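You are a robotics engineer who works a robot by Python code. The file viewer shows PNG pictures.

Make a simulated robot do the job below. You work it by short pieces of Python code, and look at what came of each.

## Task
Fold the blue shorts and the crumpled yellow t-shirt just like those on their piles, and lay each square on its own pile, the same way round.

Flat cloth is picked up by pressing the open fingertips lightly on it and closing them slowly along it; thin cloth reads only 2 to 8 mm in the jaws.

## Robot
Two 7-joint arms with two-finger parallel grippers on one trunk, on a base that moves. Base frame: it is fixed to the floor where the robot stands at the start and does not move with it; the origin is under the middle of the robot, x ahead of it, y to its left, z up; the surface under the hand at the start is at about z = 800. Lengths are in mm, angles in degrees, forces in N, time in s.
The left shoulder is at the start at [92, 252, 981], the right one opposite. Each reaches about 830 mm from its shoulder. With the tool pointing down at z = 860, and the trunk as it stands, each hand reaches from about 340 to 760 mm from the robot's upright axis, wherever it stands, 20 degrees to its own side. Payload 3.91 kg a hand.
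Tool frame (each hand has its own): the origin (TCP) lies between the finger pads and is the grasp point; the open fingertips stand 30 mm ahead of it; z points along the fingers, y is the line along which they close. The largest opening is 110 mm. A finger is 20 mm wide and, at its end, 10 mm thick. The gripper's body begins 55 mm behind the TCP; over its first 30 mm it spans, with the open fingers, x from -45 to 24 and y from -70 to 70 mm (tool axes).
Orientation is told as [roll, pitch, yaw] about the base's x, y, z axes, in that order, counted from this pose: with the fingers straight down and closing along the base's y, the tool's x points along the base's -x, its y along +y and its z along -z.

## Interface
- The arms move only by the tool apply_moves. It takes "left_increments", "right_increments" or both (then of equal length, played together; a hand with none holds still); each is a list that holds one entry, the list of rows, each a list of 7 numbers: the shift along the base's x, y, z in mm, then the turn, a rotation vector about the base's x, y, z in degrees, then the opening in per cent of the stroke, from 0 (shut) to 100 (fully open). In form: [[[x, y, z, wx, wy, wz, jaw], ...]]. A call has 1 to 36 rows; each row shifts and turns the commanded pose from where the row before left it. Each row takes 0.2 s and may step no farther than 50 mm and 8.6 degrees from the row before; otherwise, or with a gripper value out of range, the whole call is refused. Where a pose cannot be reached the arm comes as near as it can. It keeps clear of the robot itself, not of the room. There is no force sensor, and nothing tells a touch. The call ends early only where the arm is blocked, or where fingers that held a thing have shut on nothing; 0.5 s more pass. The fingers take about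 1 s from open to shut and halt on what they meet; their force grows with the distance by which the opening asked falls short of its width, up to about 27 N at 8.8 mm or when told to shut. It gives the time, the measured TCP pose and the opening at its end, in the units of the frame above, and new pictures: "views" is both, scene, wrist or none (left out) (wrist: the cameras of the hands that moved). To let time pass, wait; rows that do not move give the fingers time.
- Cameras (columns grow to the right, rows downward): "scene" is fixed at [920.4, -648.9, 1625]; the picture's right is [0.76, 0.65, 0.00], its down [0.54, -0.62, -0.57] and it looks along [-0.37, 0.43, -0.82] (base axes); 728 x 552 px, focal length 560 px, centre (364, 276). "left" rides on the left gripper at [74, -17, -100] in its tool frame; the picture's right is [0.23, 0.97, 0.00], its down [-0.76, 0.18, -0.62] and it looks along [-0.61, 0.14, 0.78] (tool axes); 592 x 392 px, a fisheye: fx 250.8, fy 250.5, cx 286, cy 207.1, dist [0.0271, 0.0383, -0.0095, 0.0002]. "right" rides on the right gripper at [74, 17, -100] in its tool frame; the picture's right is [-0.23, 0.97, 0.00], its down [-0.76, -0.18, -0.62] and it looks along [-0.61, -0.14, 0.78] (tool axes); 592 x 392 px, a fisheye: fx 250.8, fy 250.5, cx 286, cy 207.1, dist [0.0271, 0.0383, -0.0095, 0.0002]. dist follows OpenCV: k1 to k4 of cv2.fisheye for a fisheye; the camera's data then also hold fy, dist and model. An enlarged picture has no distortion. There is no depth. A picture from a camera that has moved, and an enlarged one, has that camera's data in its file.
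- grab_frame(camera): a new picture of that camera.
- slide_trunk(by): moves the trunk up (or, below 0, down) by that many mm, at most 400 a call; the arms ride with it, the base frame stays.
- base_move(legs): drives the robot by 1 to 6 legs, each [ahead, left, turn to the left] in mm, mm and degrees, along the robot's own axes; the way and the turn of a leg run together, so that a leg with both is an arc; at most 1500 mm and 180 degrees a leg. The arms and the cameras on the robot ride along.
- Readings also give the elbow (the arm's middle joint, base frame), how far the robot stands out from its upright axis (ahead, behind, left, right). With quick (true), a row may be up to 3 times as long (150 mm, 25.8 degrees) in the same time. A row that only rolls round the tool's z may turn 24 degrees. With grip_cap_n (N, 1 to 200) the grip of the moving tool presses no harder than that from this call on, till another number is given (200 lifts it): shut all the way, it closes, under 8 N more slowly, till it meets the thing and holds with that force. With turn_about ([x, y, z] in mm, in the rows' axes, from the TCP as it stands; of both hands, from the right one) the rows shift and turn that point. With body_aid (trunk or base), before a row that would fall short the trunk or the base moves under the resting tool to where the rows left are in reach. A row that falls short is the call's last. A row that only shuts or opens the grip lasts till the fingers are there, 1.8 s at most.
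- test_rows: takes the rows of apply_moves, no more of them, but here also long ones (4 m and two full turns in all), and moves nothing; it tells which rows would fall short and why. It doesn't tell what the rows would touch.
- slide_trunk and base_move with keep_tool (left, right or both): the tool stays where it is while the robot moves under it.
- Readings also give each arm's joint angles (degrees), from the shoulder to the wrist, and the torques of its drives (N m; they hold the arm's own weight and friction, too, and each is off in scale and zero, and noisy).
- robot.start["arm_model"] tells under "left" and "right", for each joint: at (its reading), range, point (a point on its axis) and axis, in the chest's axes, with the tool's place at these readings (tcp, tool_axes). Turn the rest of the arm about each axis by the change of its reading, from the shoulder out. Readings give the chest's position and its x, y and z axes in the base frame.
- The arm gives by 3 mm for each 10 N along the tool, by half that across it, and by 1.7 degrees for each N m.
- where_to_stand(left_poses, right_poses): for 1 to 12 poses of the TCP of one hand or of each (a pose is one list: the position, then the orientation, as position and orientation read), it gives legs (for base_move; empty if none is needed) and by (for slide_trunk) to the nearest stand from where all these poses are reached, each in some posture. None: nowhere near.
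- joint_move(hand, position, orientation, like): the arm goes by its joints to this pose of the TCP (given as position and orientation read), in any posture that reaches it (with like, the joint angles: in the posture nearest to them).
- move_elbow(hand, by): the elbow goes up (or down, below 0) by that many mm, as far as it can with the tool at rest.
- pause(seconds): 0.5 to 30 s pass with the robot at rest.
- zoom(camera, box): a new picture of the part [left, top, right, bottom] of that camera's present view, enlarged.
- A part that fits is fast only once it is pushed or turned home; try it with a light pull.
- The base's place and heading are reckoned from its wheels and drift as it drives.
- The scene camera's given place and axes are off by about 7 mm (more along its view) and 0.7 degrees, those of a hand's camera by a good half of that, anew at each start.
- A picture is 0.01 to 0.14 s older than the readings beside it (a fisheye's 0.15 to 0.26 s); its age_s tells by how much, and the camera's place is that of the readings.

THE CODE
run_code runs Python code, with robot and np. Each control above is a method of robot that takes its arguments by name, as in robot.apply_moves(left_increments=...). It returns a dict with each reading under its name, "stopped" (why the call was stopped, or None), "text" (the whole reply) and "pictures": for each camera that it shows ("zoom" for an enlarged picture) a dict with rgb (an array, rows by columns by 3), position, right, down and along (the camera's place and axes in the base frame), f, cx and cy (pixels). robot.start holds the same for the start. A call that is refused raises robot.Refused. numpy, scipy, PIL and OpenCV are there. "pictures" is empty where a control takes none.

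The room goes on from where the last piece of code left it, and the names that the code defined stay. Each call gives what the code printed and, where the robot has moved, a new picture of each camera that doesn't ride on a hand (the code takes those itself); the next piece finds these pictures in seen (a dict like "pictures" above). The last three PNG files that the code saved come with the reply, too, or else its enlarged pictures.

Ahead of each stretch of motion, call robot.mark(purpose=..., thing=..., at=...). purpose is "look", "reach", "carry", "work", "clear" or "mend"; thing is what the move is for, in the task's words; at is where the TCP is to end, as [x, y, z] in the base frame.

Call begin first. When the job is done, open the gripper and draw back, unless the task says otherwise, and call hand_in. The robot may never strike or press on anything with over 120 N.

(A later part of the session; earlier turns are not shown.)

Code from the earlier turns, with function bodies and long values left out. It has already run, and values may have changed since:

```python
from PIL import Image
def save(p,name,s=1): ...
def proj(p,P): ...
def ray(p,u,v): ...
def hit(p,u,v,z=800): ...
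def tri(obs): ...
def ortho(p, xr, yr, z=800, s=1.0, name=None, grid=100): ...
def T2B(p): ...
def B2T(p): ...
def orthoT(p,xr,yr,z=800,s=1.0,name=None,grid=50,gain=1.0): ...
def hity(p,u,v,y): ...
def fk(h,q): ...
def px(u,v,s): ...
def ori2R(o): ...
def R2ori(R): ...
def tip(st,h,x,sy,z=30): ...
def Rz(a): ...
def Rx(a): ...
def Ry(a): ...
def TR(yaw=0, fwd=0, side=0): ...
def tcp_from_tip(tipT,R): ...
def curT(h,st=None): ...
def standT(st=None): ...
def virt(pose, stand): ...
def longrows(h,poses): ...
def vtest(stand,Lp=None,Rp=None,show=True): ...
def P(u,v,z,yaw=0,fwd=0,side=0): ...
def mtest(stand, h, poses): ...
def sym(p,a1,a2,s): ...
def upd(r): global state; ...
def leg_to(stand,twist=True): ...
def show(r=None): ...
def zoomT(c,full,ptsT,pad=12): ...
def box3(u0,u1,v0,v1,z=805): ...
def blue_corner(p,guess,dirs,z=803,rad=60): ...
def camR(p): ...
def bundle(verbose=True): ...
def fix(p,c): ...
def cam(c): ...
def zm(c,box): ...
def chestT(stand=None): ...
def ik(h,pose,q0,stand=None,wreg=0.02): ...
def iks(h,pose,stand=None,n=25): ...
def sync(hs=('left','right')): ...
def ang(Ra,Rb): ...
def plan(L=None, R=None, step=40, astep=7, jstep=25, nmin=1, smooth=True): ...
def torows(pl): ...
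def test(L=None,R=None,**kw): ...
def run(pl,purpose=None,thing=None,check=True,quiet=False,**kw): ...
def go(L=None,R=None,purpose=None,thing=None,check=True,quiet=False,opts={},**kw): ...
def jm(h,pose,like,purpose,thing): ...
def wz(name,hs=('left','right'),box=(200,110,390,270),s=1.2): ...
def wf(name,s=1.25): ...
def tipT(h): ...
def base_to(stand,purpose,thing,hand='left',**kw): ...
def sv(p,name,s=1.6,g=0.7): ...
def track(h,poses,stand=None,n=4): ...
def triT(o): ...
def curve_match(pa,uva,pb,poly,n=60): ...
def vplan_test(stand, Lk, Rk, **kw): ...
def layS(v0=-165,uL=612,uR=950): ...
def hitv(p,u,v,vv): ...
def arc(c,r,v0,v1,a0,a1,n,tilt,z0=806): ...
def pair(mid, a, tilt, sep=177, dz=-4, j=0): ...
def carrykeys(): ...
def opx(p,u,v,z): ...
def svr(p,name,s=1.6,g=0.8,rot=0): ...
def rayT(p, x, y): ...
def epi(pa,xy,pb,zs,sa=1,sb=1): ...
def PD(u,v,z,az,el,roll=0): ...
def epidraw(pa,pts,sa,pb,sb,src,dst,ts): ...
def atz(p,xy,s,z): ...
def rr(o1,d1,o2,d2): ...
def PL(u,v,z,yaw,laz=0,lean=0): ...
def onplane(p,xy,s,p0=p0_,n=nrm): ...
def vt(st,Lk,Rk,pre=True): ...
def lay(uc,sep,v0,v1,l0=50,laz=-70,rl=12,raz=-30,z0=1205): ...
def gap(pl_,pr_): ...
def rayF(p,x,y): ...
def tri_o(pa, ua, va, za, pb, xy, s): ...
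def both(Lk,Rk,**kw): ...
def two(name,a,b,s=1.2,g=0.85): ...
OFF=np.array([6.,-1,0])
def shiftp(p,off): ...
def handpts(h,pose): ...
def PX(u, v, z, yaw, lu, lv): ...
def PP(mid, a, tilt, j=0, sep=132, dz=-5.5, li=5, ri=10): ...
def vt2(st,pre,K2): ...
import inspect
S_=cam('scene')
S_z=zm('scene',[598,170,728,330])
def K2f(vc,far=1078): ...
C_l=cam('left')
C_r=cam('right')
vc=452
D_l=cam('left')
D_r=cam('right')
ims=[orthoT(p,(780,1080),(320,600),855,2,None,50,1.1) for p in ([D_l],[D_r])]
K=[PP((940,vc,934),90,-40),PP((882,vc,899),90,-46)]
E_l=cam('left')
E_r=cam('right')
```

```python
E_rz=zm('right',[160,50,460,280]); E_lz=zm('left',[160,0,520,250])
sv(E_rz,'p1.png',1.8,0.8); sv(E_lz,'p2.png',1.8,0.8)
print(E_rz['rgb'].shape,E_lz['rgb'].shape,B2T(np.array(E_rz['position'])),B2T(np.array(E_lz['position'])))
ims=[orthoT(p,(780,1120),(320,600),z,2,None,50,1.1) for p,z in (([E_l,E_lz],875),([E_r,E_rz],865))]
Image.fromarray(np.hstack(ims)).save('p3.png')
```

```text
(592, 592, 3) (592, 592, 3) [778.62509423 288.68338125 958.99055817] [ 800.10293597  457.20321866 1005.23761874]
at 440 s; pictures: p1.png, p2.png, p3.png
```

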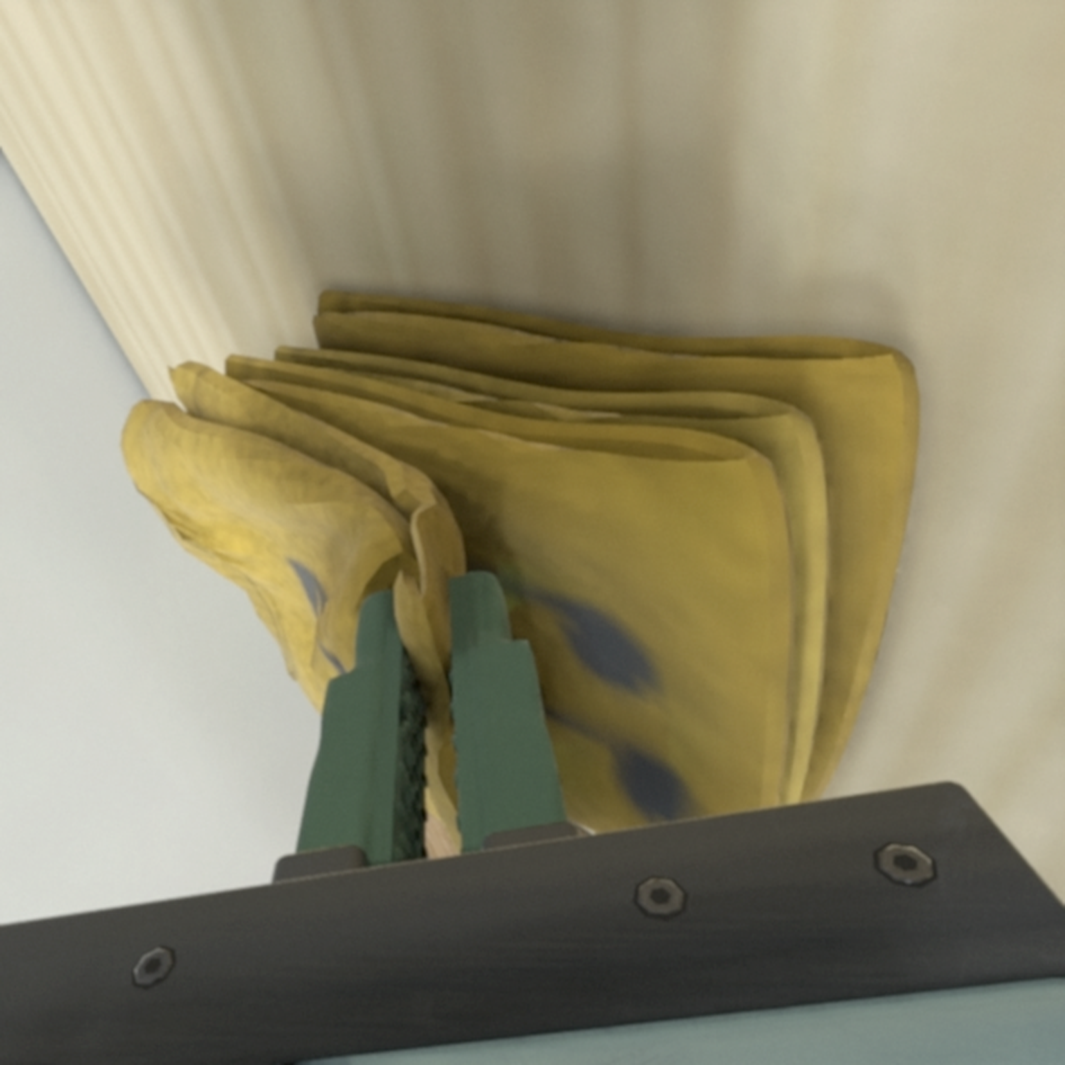

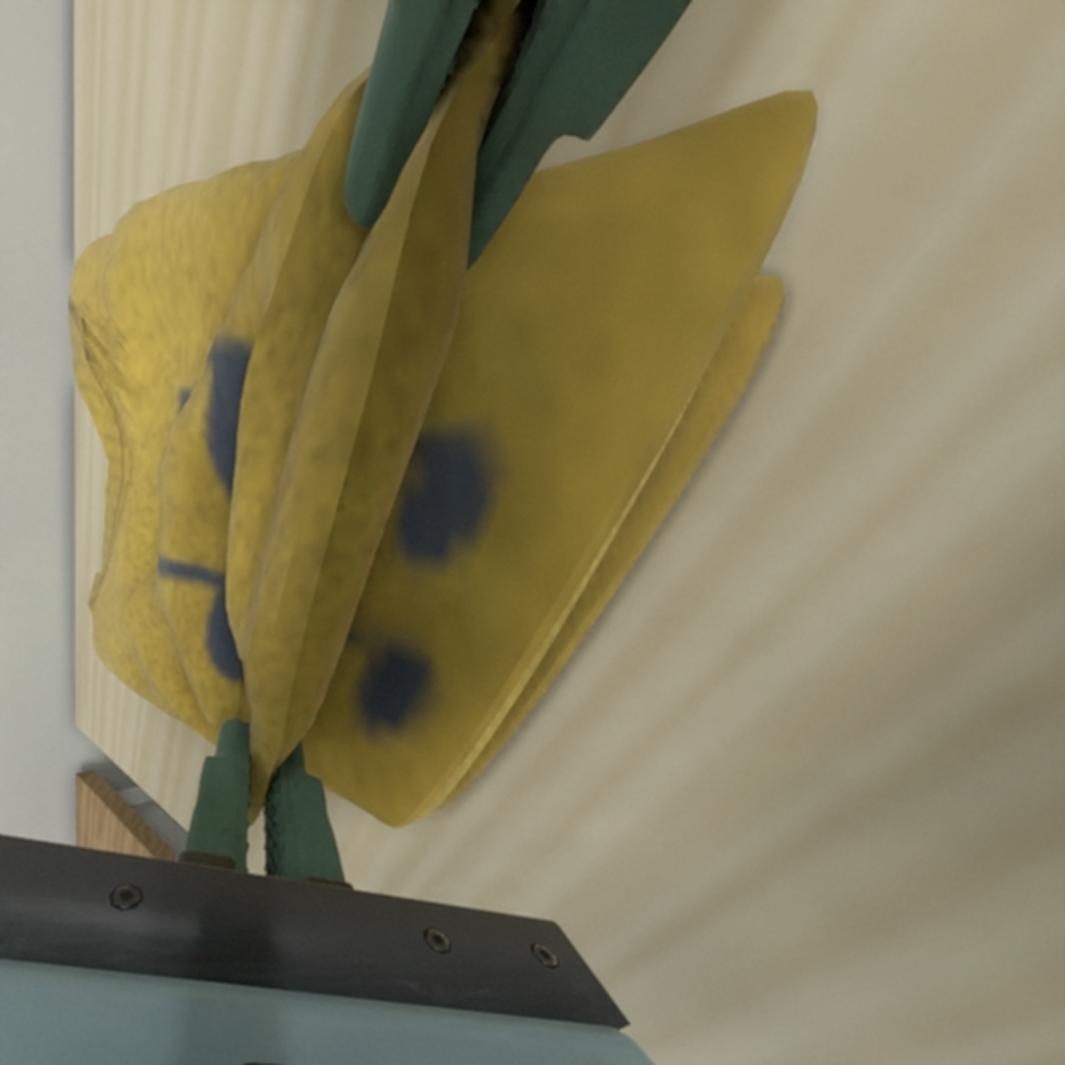

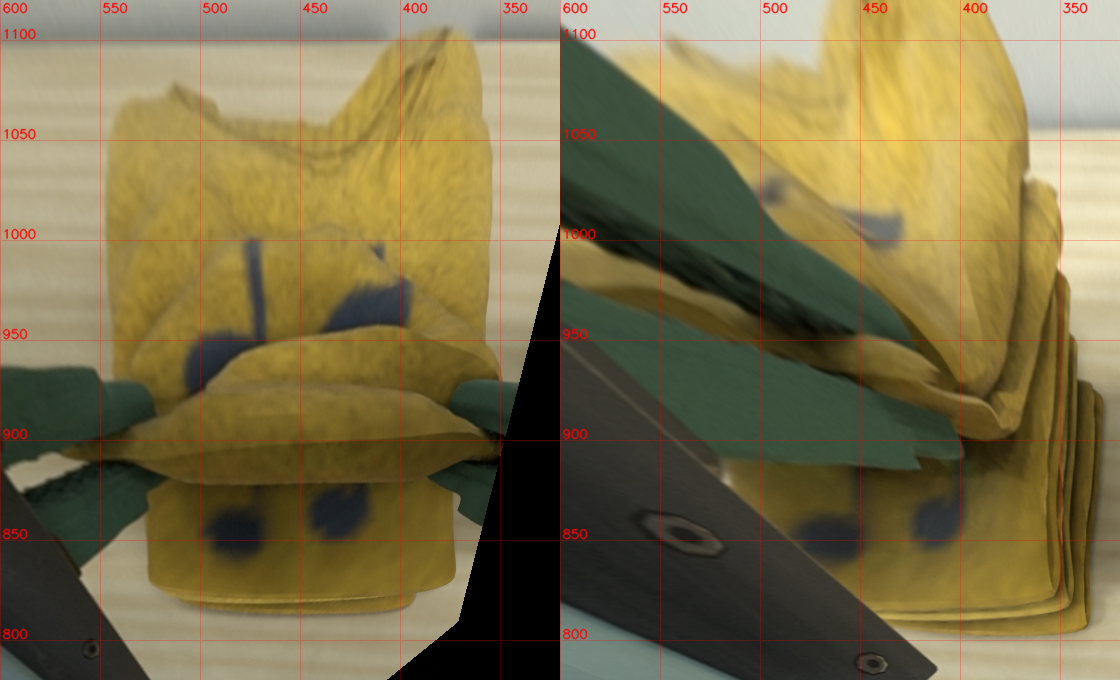

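```python
s=1.8
print('left collar tip',triT([(E_lz,92/s,603/s),(E_rz,290/s,675/s)]))
print('right collar tip',triT([(E_lz,71/s,305/s),(E_rz,166/s,520/s)]))
def hit(p,x,y,z):
    o,d=rayT(p,x,y) if True else None
    return (o+d*(z-o[2])/d[2]).round(1)
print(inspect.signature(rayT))
try:
    for nm,(x,y),z in [('hem corner',(172,372),862),('pile top far corner',(228,358),851),('shoulder',(135,405),875),('pile near corner',(752,455),853)]:
        print(nm,rayT(E_rz,x/s,y/s,z))
except Exception as e: print(e)
```

```text
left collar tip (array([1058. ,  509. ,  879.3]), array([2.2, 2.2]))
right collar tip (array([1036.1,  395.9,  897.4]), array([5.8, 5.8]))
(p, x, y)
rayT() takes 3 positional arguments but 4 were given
at 440 s; pictures: none, as the robot has not moved
```

```python
for nm,(x,y),zs in [('hem corner',(172,372),(858,864,870)),('pile top far corner',(228,358),(848,853)),('shoulder',(135,405),(870,878,885)),('pile near corner',(752,455),(850,855))]:
    for z in zs: print(nm,z,hit(E_rz,x/s,y/s,z))
Sz=shiftp(zm('scene',[628,150,728,290]),OFF); sv(Sz,'p1.png',1.4,0.75)
```

```text
hem corner 858 [1041.1  358.4  858. ]
hem corner 864 [1025.5  354.3  864. ]
hem corner 870 [1009.9  350.1  870. ]
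pile top far corner 848 [1014.6  356.9  848. ]
pile top far corner 853 [1004.   353.8  853. ]
shoulder 870 [1061.2  366.4  870. ]
shoulder 878 [1035.8  359.4  878. ]
shoulder 885 [1013.5  353.3  885. ]
pile near corner 850 [832.2 363.4 850. ]
pile near corner 855 [829.8 359.9 855. ]
at 440 s; pictures: p1.png
```

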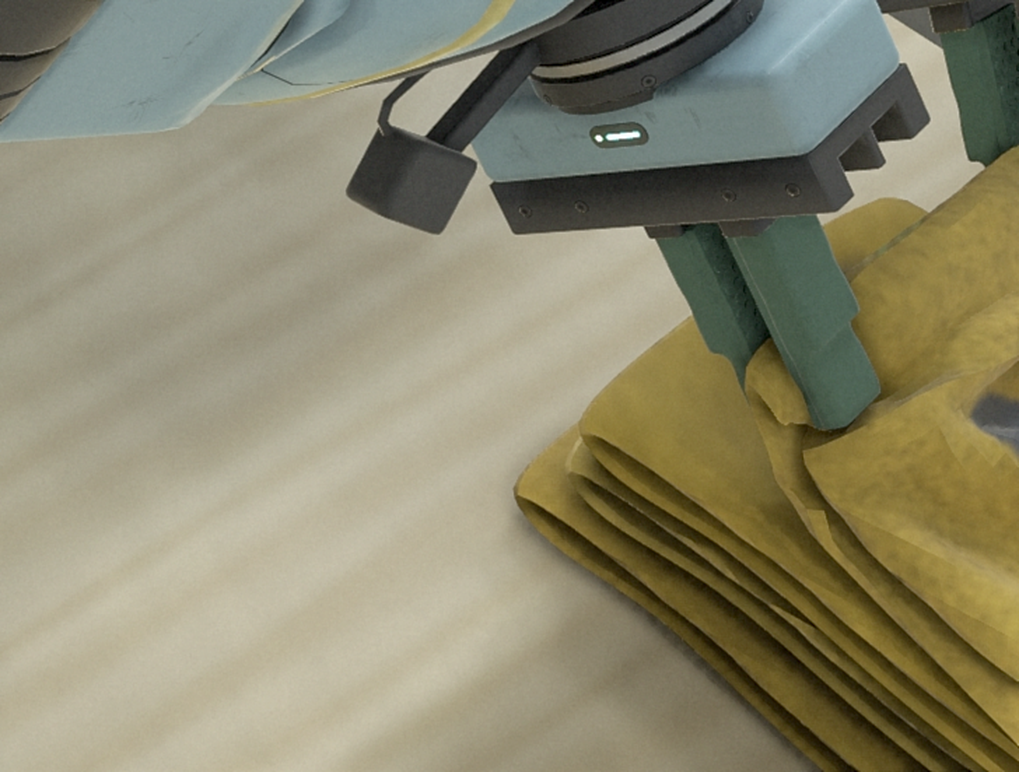

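```python
K=[PP((853,vc,877),90,-56)]
KR=[PP((855,vc,882),90,-56,24),PP((795,vc,886),90,-56,26),PP((760,vc,930),90,-45,30)]
print([gap(k[0][0],k[1][0]) for k in K+KR])
print(test(plan([k[0] for k in K+KR],[k[1] for k in K+KR])))
```

```text
[21, 21, 21, 22]
Traceback (most recent call last):
  File "code189", line 4, in <module>
    print(test(plan([k[0] for k in K+KR],[k[1] for k in K+KR])))
          ~~~~^^^^^^^^^^^^^^^^^^^^^^^^^^^^^^^^^^^^^^^^^^^^^^^^^
  File "code16", line 31, in test
    pl=plan(L,R,**kw); r=robot.test_rows(**torows(pl)); print(len(next(iter(pl.values()))),'rows:',r['text']); return 'every row is in reach' in r['text']
  File "code16", line 12, in plan
    seg.append(max([1e-3]+[max(np.linalg.norm(k[i+1][0][0]-k[i][0][0])/step,ang(k[i][0][1],k[i+1][0][1])/astep,abs(k[i+1][1]-k[i][1])/jstep) for k in ks.values()]))
                                              ~~~~~~~~~~~~^~~~~~~~~~~
numpy._core._exceptions._UFuncNoLoopError: ufunc 'subtract' did not contain a loop with signature matching types (dtype('<U1'), dtype('float64')) -> None
at 440 s; pictures: none, as the robot has not moved
```

```python
ok=test([k[0] for k in K+KR],[k[1] for k in K+KR])
if ok:
    r=go(L=[k[0] for k in K],R=[k[1] for k in K],purpose='carry',thing='yellow t-shirt',step=8,astep=3)
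    F_rz=zm('right',[160,50,460,280]); F_lz=zm('left',[160,0,520,250])
    sv(F_rz,'p1.png',1.8,0.8); sv(F_lz,'p2.png',1.8,0.8)
    sv(zm('scene',[608,150,728,290]),'p3.png',1.3,0.75)
```

```text
7 rows: left hand would fall short: row 7 (row 7: joint 4 at its end (1 is at the shoulder); short by 14.0 mm and 3.0 degrees; the last pose is in reach with the trunk moved by 50.0 mm; with body_aid the robot looks for a place from which the rows are in reach)
at 440 s; pictures: scene
```

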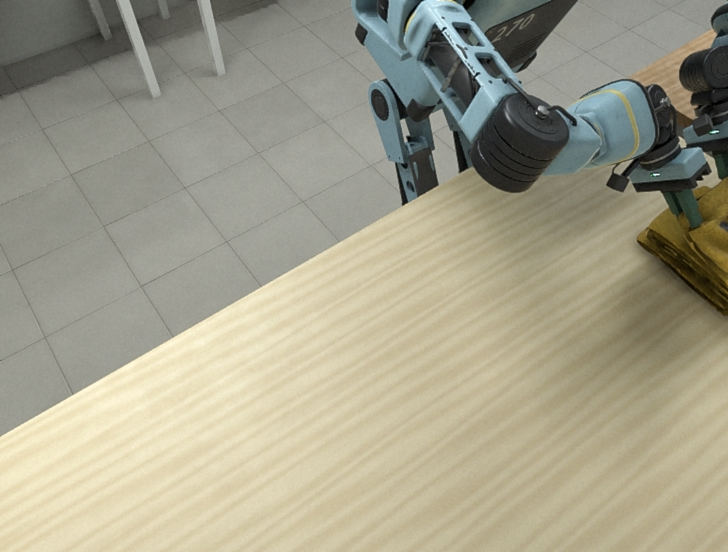

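```python
KR=[PP((855,vc,882),90,-56,24),PP((800,vc,886),90,-54,26),PP((790,vc,950),90,-25,30)]
ok=test([k[0] for k in K+KR],[k[1] for k in K+KR])
if ok:
    r=go(L=[k[0] for k in K],R=[k[1] for k in K],purpose='carry',thing='yellow t-shirt',step=8,astep=3)
    F_rz=zm('right',[160,50,460,280]); F_lz=zm('left',[160,0,520,250])
    sv(F_rz,'p1.png',1.8,0.8); sv(F_lz,'p2.png',1.8,0.8)
    sv(zm('scene',[608,150,728,290]),'p3.png',1.3,0.75)
```

```text
9 rows: left hand would fall short: row 2 (row 2: joint 3, 5 at its end (1 is at the shoulder); short by 4.0 mm and 1.0 degrees; another posture of the arm reaches the last pose; with body_aid the robot looks for a place from which the rows are in reach)
at 440 s; pictures: scene
```

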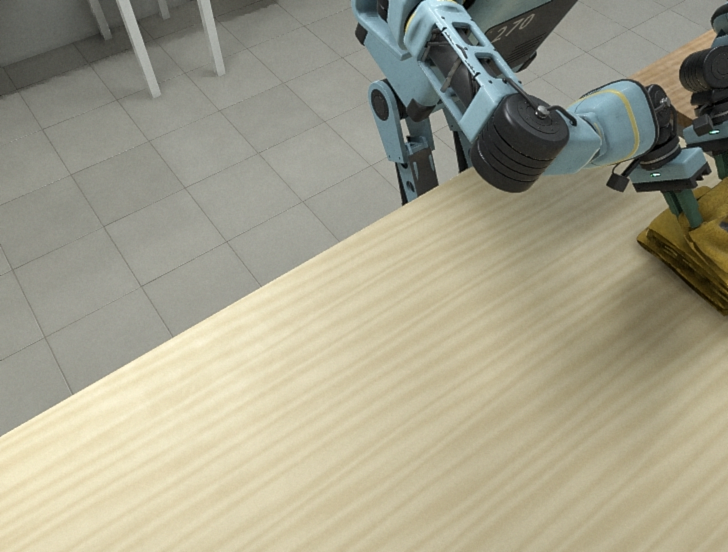

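```python
print([ (j.get('range')) for j in robot.start['arm_model']['left']['joints']] if 'joints' in robot.start['arm_model']['left'] else robot.start['arm_model']['left'].keys())
for t in (-53,-50,-48,-46):
    K=[PP((853,vc,878),90,t)]
    KR=[PP((855,vc,883),90,t,24),PP((803,vc,887),90,t+3,26),PP((795,vc,950),90,-22,30)]
    print(t,end=' ');test([k[0] for k in K+KR],[k[1] for k in K+KR],step=8,astep=3)
```

```text
dict_keys(['at', 'range', 'point', 'axis', 'slides', 'tcp', 'tool_axes'])
-53 23 rows: every row is in reach
-50 22 rows: every row is in reach
-48 22 rows: every row is in reach
-46 22 rows: every row is in reach
at 440 s; pictures: scene
```

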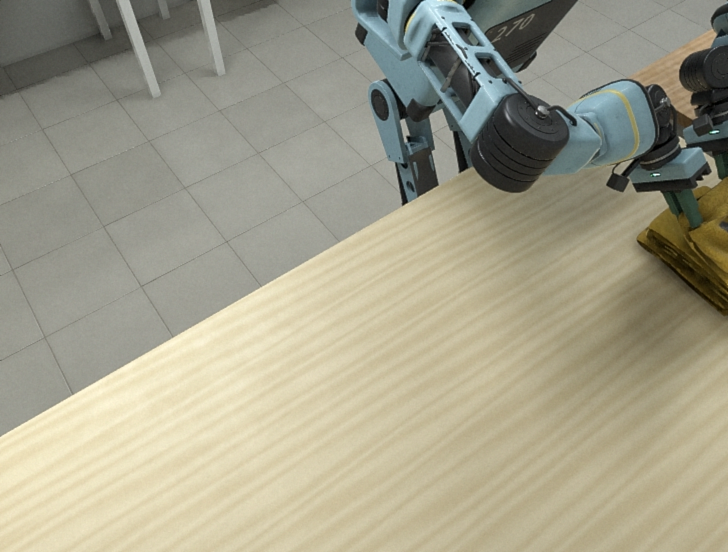

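```python
print(robot.start['arm_model']['left']['range'])
K=[PP((853,vc,877),90,-50)]
r=go(L=[k[0] for k in K],R=[k[1] for k in K],purpose='carry',thing='yellow t-shirt',step=8,astep=3)
F_rz=zm('right',[160,50,460,280]); F_lz=zm('left',[160,0,520,250])
sv(F_rz,'p1.png',1.8,0.8); sv(F_lz,'p2.png',1.8,0.8)
sv(zm('scene',[608,150,728,290]),'p3.png',1.3,0.75)
```

```text
[[-66.0, 170.0], [-23.0, 147.0], [-147.0, 147.0], [2.0, 144.0], [-164.0, 164.0], [-115.0, 115.0], [-172.0, 172.0]]
441.6 left tip [852.7 517.4 878.3] err [-0.2 -0.6  1.4] 0.2 w 8.2 q [119.5, 31.9, -127.3, 126.7, -160.9, 73.1, 31.1] tq [13.63, -0.26, 6.72, 1.37]
441.6 right tip [853.1 385.1 872.3] err [-0.  -0.9  0.7] 0.2 w 8.2 q [104.9, 18.0, -110.7, 115.3, 19.4, -79.4, 24.7] tq [10.22, 0.13, 6.75, 1.81]
at 442 s; pictures: scene, p1.png, p2.png, p3.png
```

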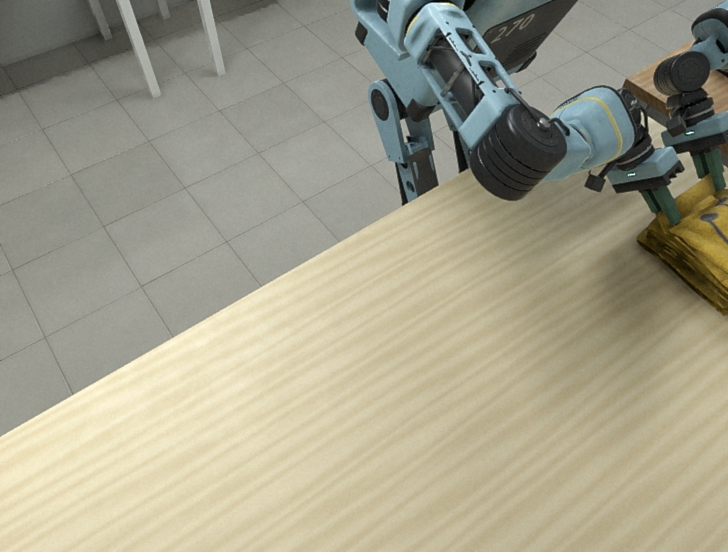

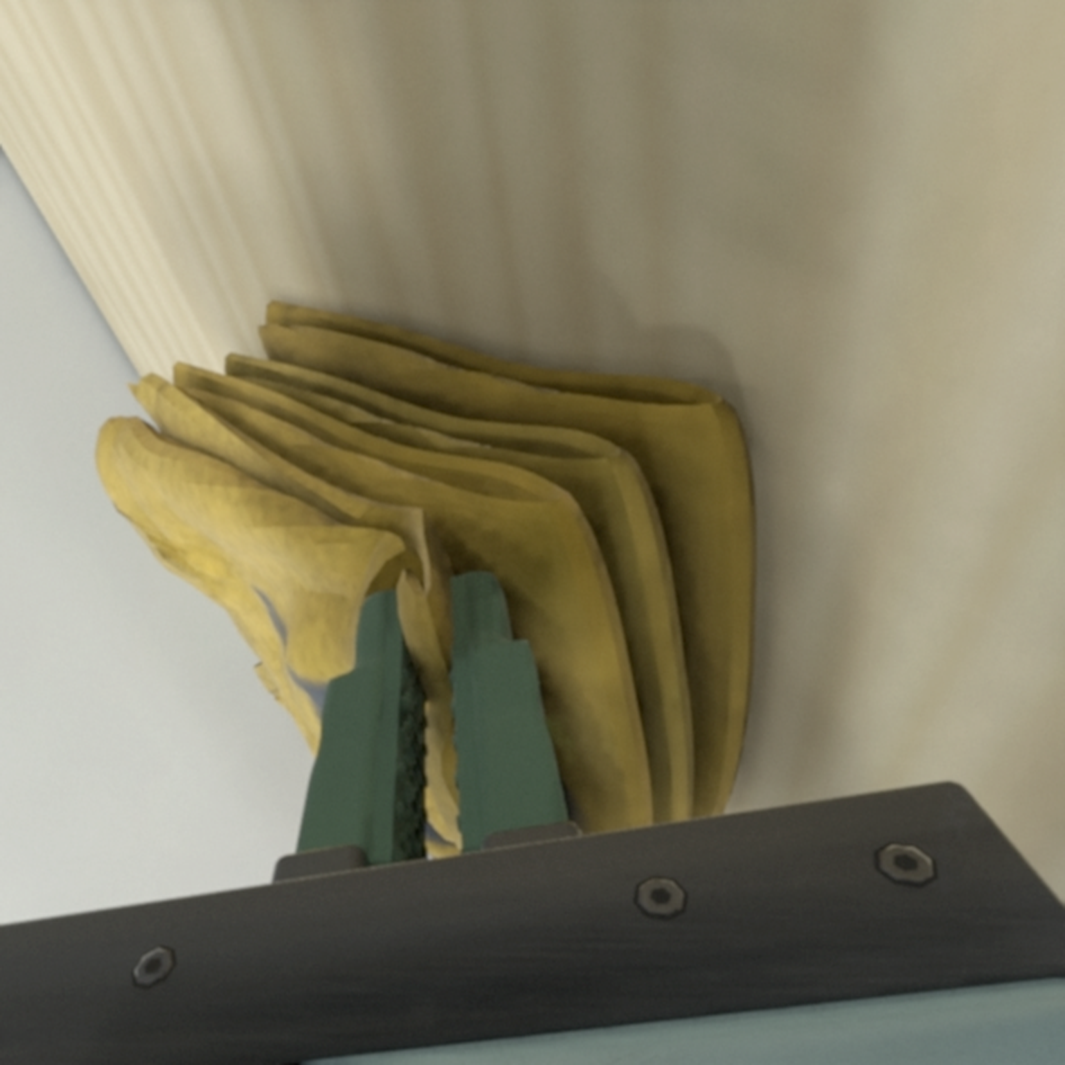

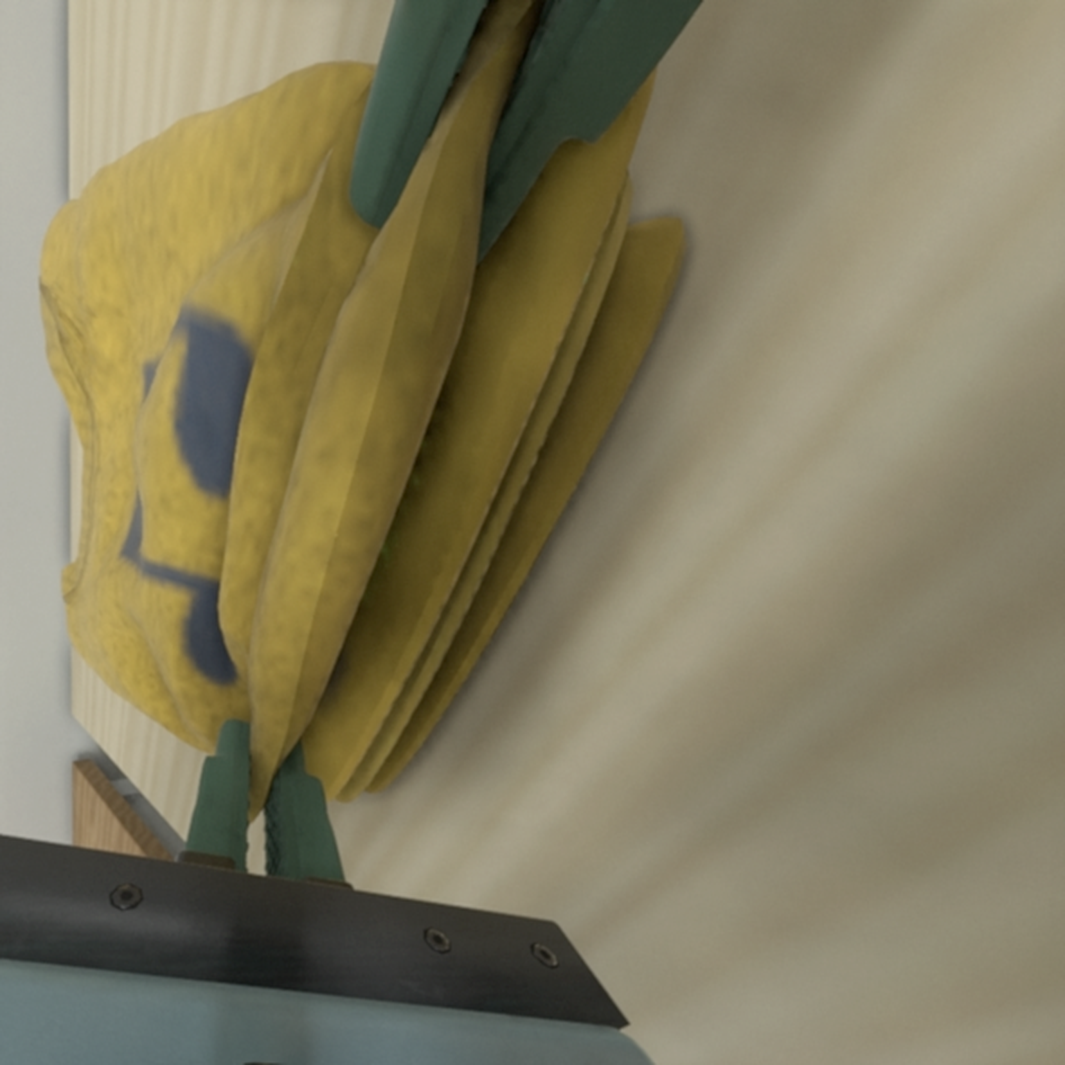

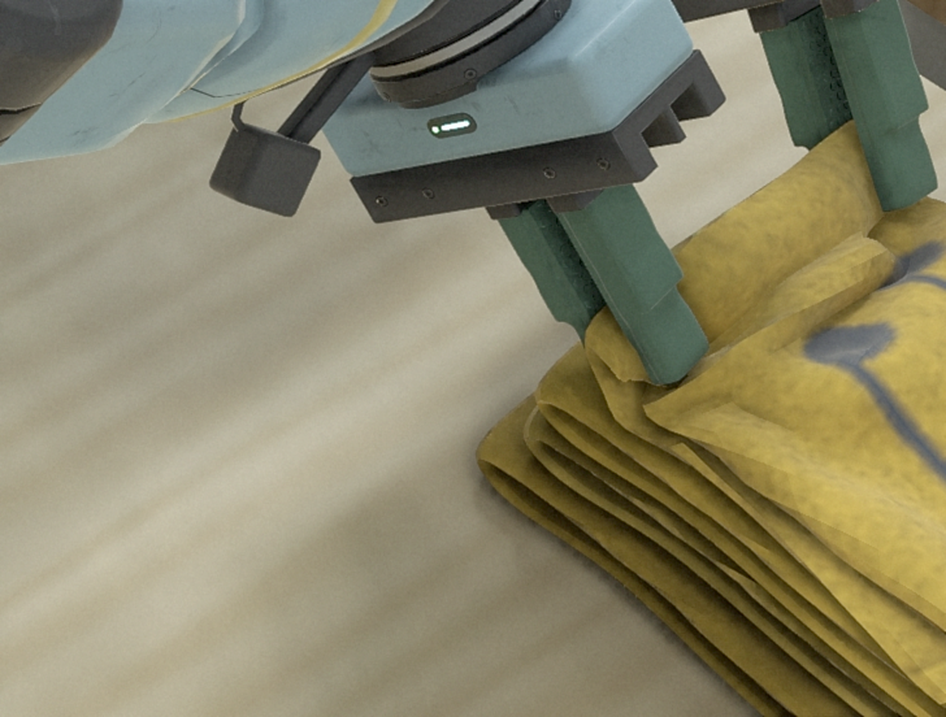

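```python
s=1.8
print('left collar tip',triT([(F_lz,63/s,597/s),(F_rz,256/s,667/s)]))
print('right collar tip',triT([(F_lz,41/s,283/s),(F_rz,118/s,510/s)]))
print('beam left',triT([(F_lz,124/s,553/s),(F_rz,290/s,672/s)]))
for nm,(x,y),zs in [('hem corner',(133,385),(858,864,870)),('pile top far corner',(176,366),(845,848,853)),('shoulder',(105,422),(870,878,885))]:
    for z in zs: print(nm,z,hit(F_rz,x/s,y/s,z))
ims=[orthoT(p,(780,1120),(320,600),z,2,None,50,1.1) for p,z in (([F_lz],880),([F_lz],895))]
Image.fromarray(np.hstack(ims)).save('p3.png')
```

```text
left collar tip (array([1064.8,  517. ,  875.9]), array([1.8, 1.8]))
right collar tip (array([1028.3,  391.9,  893.8]), array([3.5, 3.5]))
beam left (array([985.6, 475.1, 875.8]), array([1.1, 1.1]))
hem corner 858 [1033.   360.1  858. ]
hem corner 864 [1008.9  354.2  864. ]
hem corner 870 [984.8 348.2 870. ]
pile top far corner 845 [1015.8  357.8  845. ]
pile top far corner 848 [1006.2  355.3  848. ]
pile top far corner 853 [990.2 351.3 853. ]
shoulder 870 [1056.8  372.2  870. ]
shoulder 878 [1015.  361.  878.]
shoulder 885 [978.4 351.3 885. ]
at 442 s; pictures: p3.png
```

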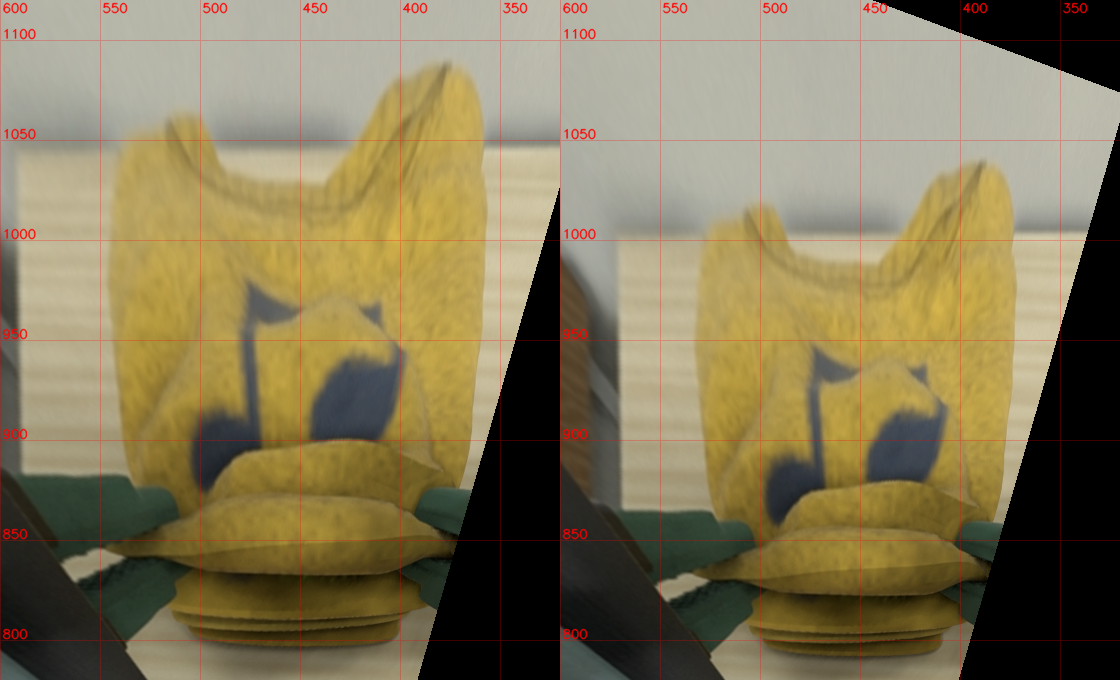

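```python
KR1=[PP((856,vc,881),90,-50,22)]
KR2=[PP((803,vc,886),90,-47,26),PP((795,vc,960),90,-22,30)]
print(test([k[0] for k in KR1+KR2],[k[1] for k in KR1+KR2],step=8,astep=3))
r=go(L=[k[0] for k in KR1],R=[k[1] for k in KR1],purpose='clear',thing='yellow t-shirt',step=8,astep=3,jstep=8,smooth=False)
r=go(L=[k[0] for k in KR2],R=[k[1] for k in KR2],purpose='clear',thing='yellow t-shirt',step=12,astep=4)
G_l=cam('left'); G_r=cam('right')
two('p1.png',G_l,G_r)
G_s=zm('scene',[608,150,728,320]); sv(G_s,'p3.png',1.3,0.75)
```

```text
19 rows: every row is in reach
True
442.6 left tip [855.1 516.8 882. ] err [-0.8 -1.2  1.1] 0.2 w 22.1 q [120.7, 31.4, -127.8, 126.5, -160.1, 72.5, 31.5] tq [15.26, 0.55, 7.45, 0.82]
442.6 right tip [855.2 385.2 875.6] err [-0.9 -0.8  0. ] 0.2 w 21.8 q [105.3, 18.1, -110.4, 115.3, 20.0, -79.3, 24.3] tq [10.78, -1.52, 7.54, 0.88]
446.2 left tip [794.2 517.2 959.6] err [-0.8 -0.8 -0.4] 0.2 w 28.2 q [138.1, 36.7, -118.4, 128.6, -106.2, 63.2, 5.6] tq [13.84, -0.21, 7.8, -1.23]
446.2 right tip [794.6 385.7 954.5] err [-0.4 -0.4  0. ] 0.2 w 30.6 q [114.5, 22.1, -93.7, 118.1, 66.1, -79.2, 8.6] tq [10.69, 0.33, 7.91, -0.25]
at 446 s; pictures: scene, p1.png, p3.png
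```

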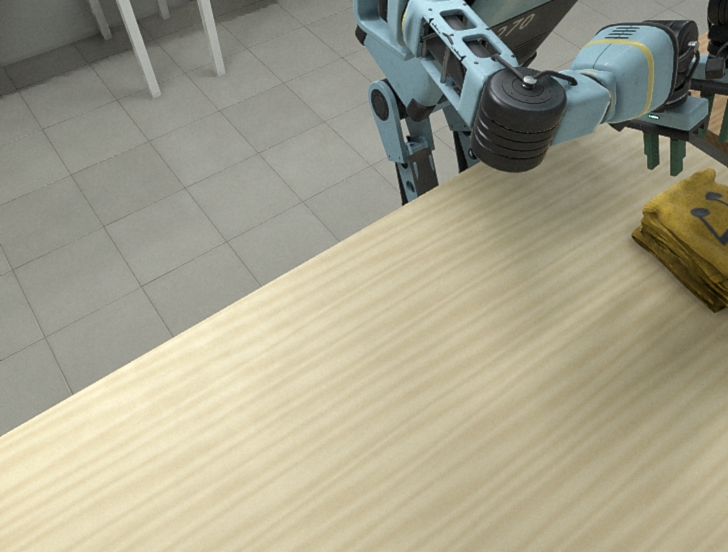

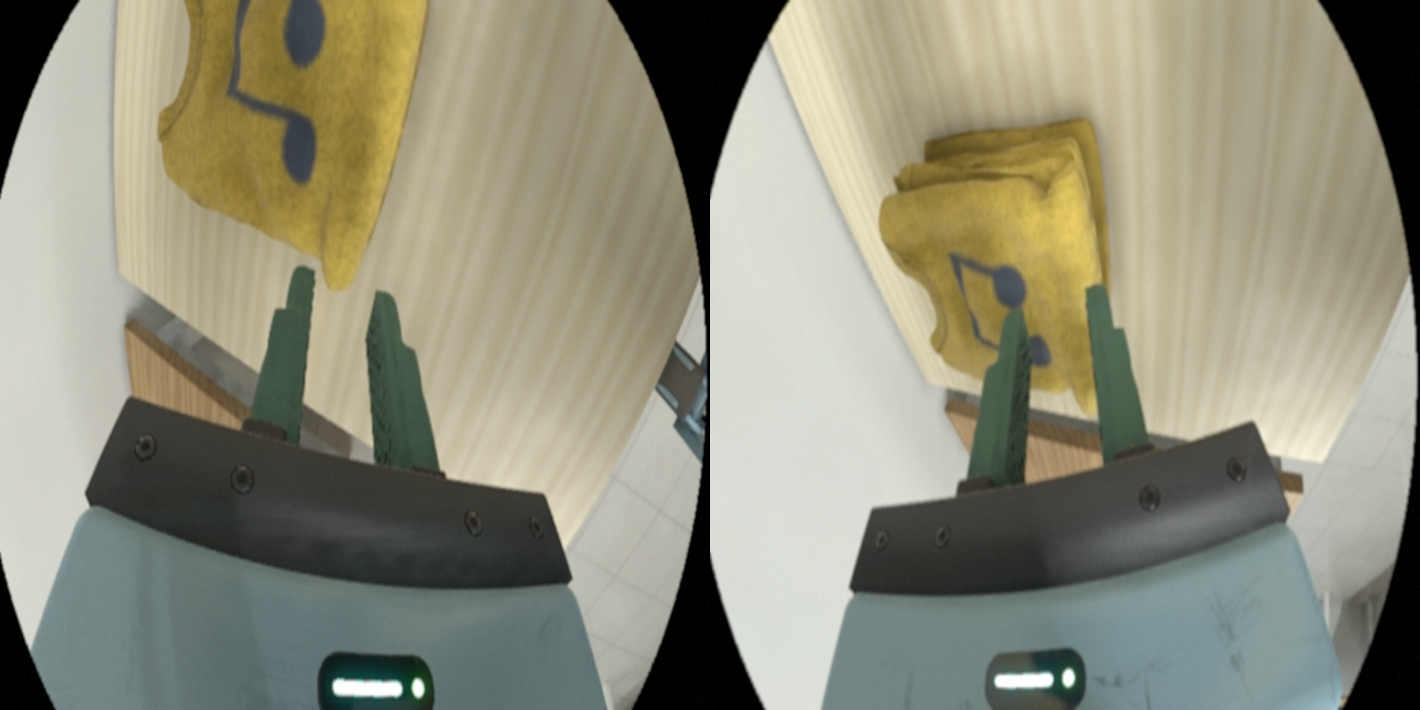

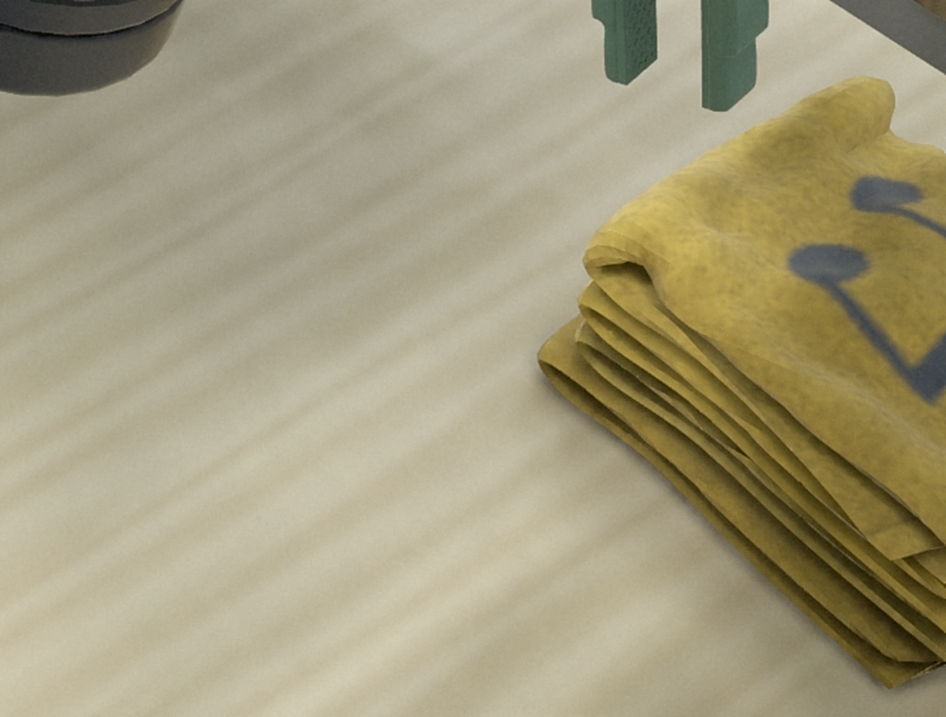

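```python
G_sz=zm('scene',[598,160,728,330])
a=orthoT([shiftp(S_,OFF),shiftp(S_z,OFF)],(760,1100),(300,620),808,1.8,None,50,1.2)
b=orthoT([shiftp(cam('scene'),OFF),shiftp(G_sz,OFF)],(760,1100),(300,620),808,1.8,None,50,1.2)
Image.fromarray(np.hstack([a,b])).save('p1.png')
G_lz=zm('left',[110,0,390,190]); G_rz=zm('right',[120,50,360,250])
ims=[orthoT(p,(760,1100),(300,620),z,1.8,None,50,1.1) for p,z in (([G_l,G_lz],878),([G_r,G_rz],878))]
Image.fromarray(np.hstack(ims)).save('p2.png')
two('p3.png',G_lz,G_rz,1.4,0.8)
```

```text
at 446 s; pictures: p1.png, p2.png, p3.png
```

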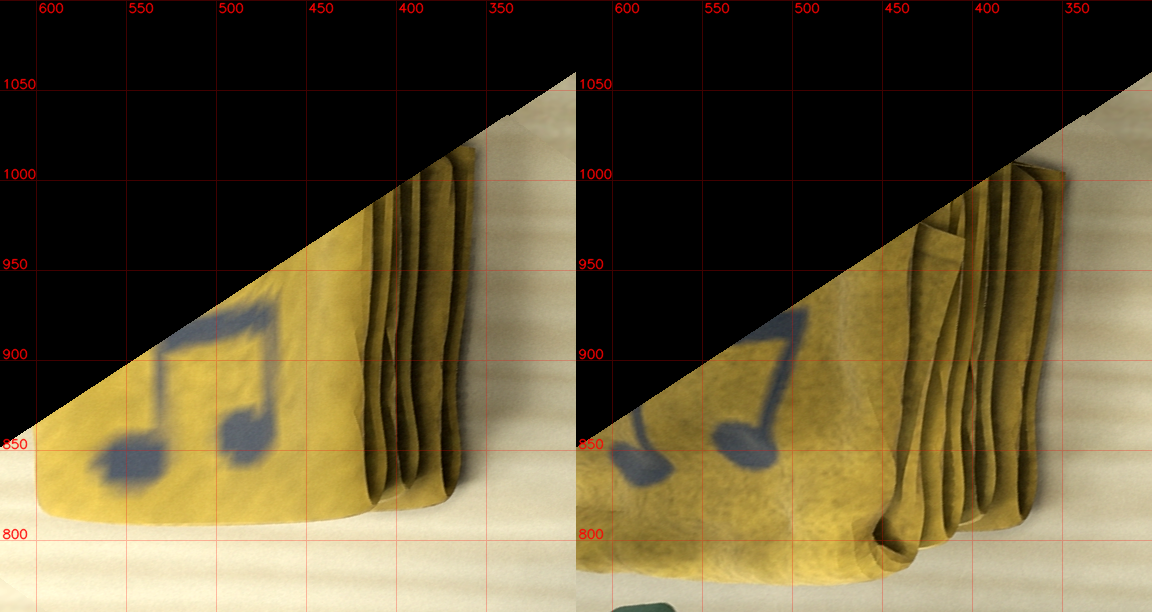

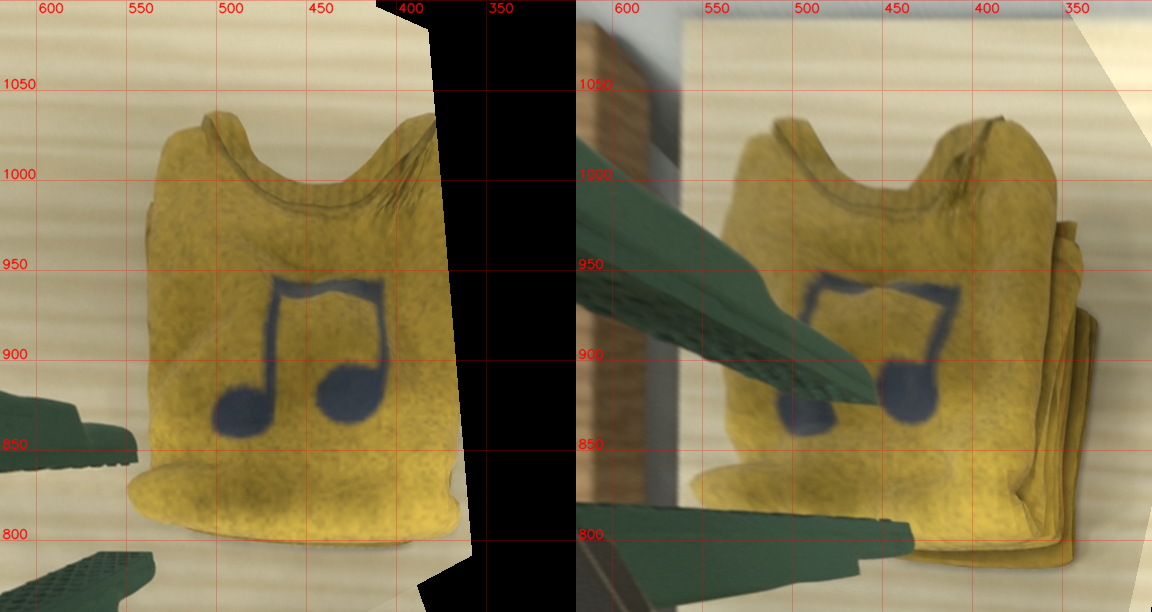

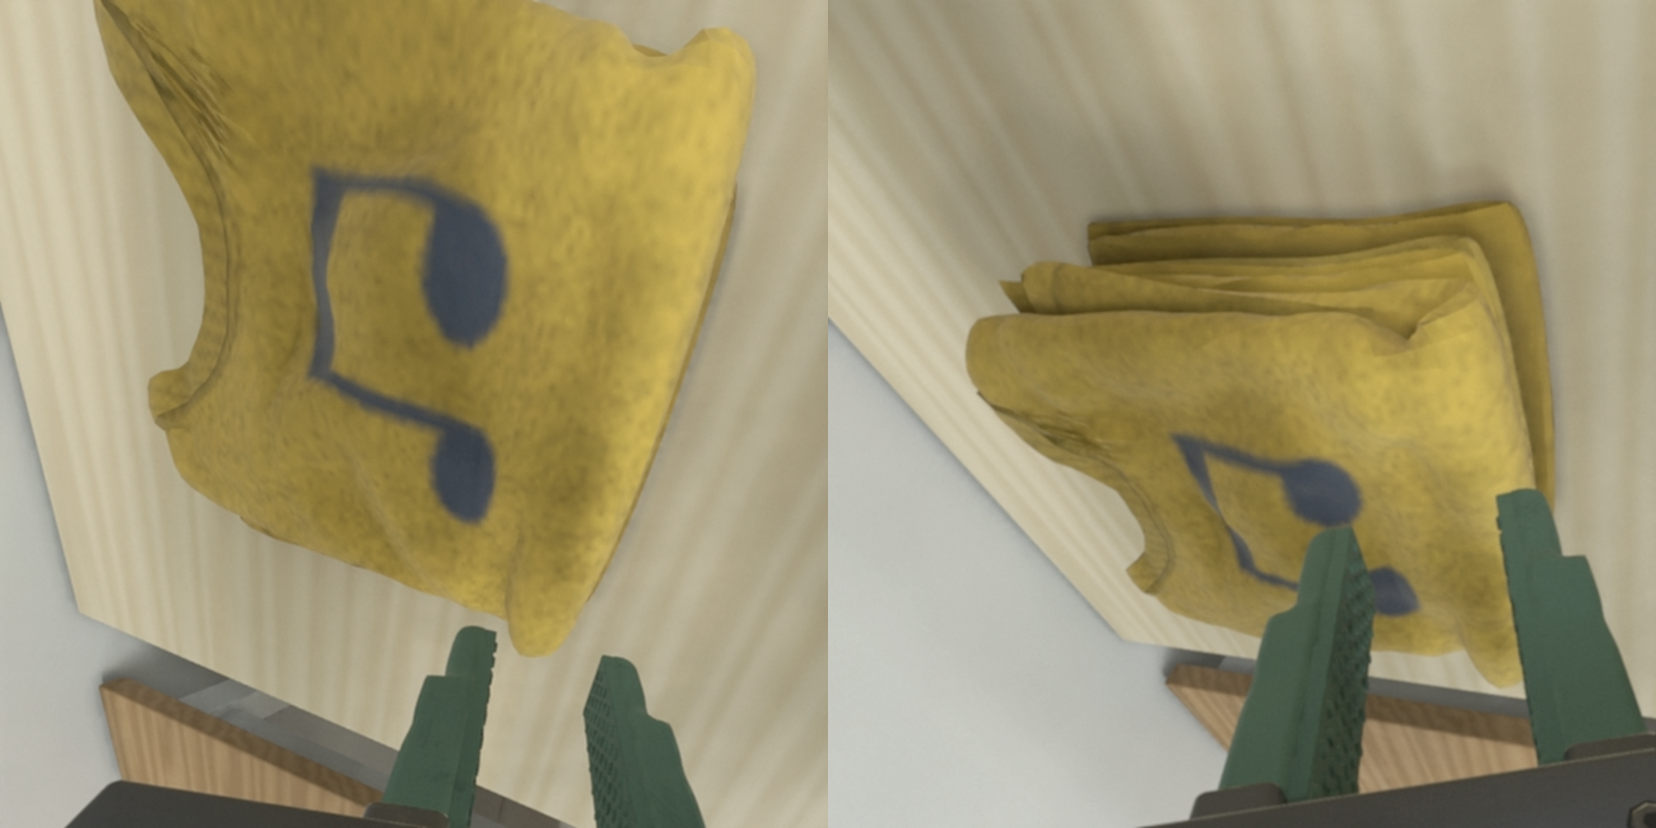

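```python
s=1.4; o=828
Sg=shiftp(G_s,OFF); k=1/1.3
print(Sg['rgb'].shape)
feats={'beam R':[(G_lz,317/s,170/s),(G_rz,(1175-o)/s,436/s)],
'beam L':[(G_lz,314/s,374/s),(G_rz,(1243-o)/s,567/s)],
'head R':[(G_lz,466/s,275/s),(G_rz,(1322-o)/s,493/s),(Sg,830*k,263*k)],
'head L':[(G_lz,463/s,472/s),(G_rz,(1385-o)/s,590/s),(Sg,887*k,193*k)],
'collar tip L':[(G_lz,157/s,422/s),(G_rz,(1145-o)/s,592/s)],
'collar tip R':[(G_lz,101/s,3/s),(G_rz,(979-o)/s,394/s)],
'neck mid':[(G_lz,236/s,272/s),(G_rz,(1165-o)/s,522/s)],
'fold corner L':[(G_lz,535/s,655/s),(G_rz,(1508-o)/s,686/s),(Sg,872*k,80*k)],
'fold corner R':[(G_lz,722/s,32/s),(G_rz,(1470-o)/s,295/s),(Sg,595*k,262*k)],
'hem corner R':[(G_rz,(1000-o)/s,283/s),(Sg,893*k,560*k)],
'pile bottom far R':[(G_rz,(1090-o)/s,224/s),(Sg,890*k,686*k)],
'pile bottom near R':[(G_rz,(1503-o)/s,203/s),(Sg,541*k,365*k)],
}
for n,f in feats.items(): print(n,triT(f))
print(B2T(np.array(G_lz['position'])),B2T(np.array(G_rz['position'])))
```

```text
(552, 728, 3)
beam R (array([941.7, 408.1, 877.4]), array([1.2, 1.2]))
beam L (array([930.7, 466.7, 892.3]), array([0.6, 0.6]))
head R (array([872.8, 427.1, 890.9]), array([0.6, 1.9, 1.6]))
head L (array([864.5, 482. , 889.4]), array([1.4, 3. , 2.2]))
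collar tip L (array([1027.3,  505. ,  881.9]), array([1.4, 1.4]))
collar tip R (array([1026.5,  380.9,  883.1]), array([0.4, 0.4]))
neck mid (array([964. , 443.3, 891.1]), array([2.6, 2.6]))
fold corner L (array([820. , 541.7, 887.4]), array([1.4, 1.9, 1.6]))
fold corner R (array([810.5, 366.1, 876.4]), array([5.3, 5.6, 0.3]))
hem corner R (array([975.1, 340.4, 875.7]), array([3.4, 3.4]))
pile bottom far R (array([1002.8,  351.2,  803.9]), array([2.1, 2.1]))
pile bottom near R (array([814.1, 367. , 810.3]), array([0.8, 0.8]))
[ 762.02472961  458.02854136 1089.25708233] [ 730.58348285  286.3578034  1055.31231289]
at 446 s; pictures: none, as the robot has not moved
```

```python
H_r=zm('right',[135,55,255,135]); H_s=zm('scene',[668,240,728,320])
sv(H_r,'p1.png',1.7,0.75); sv(H_s,'p2.png',1.3,0.6)
H_l=zm('left',[120,30,320,170]); sv(H_l,'p3.png',1.7,0.8)
```

```text
at 446 s; pictures: p1.png, p2.png, p3.png
```

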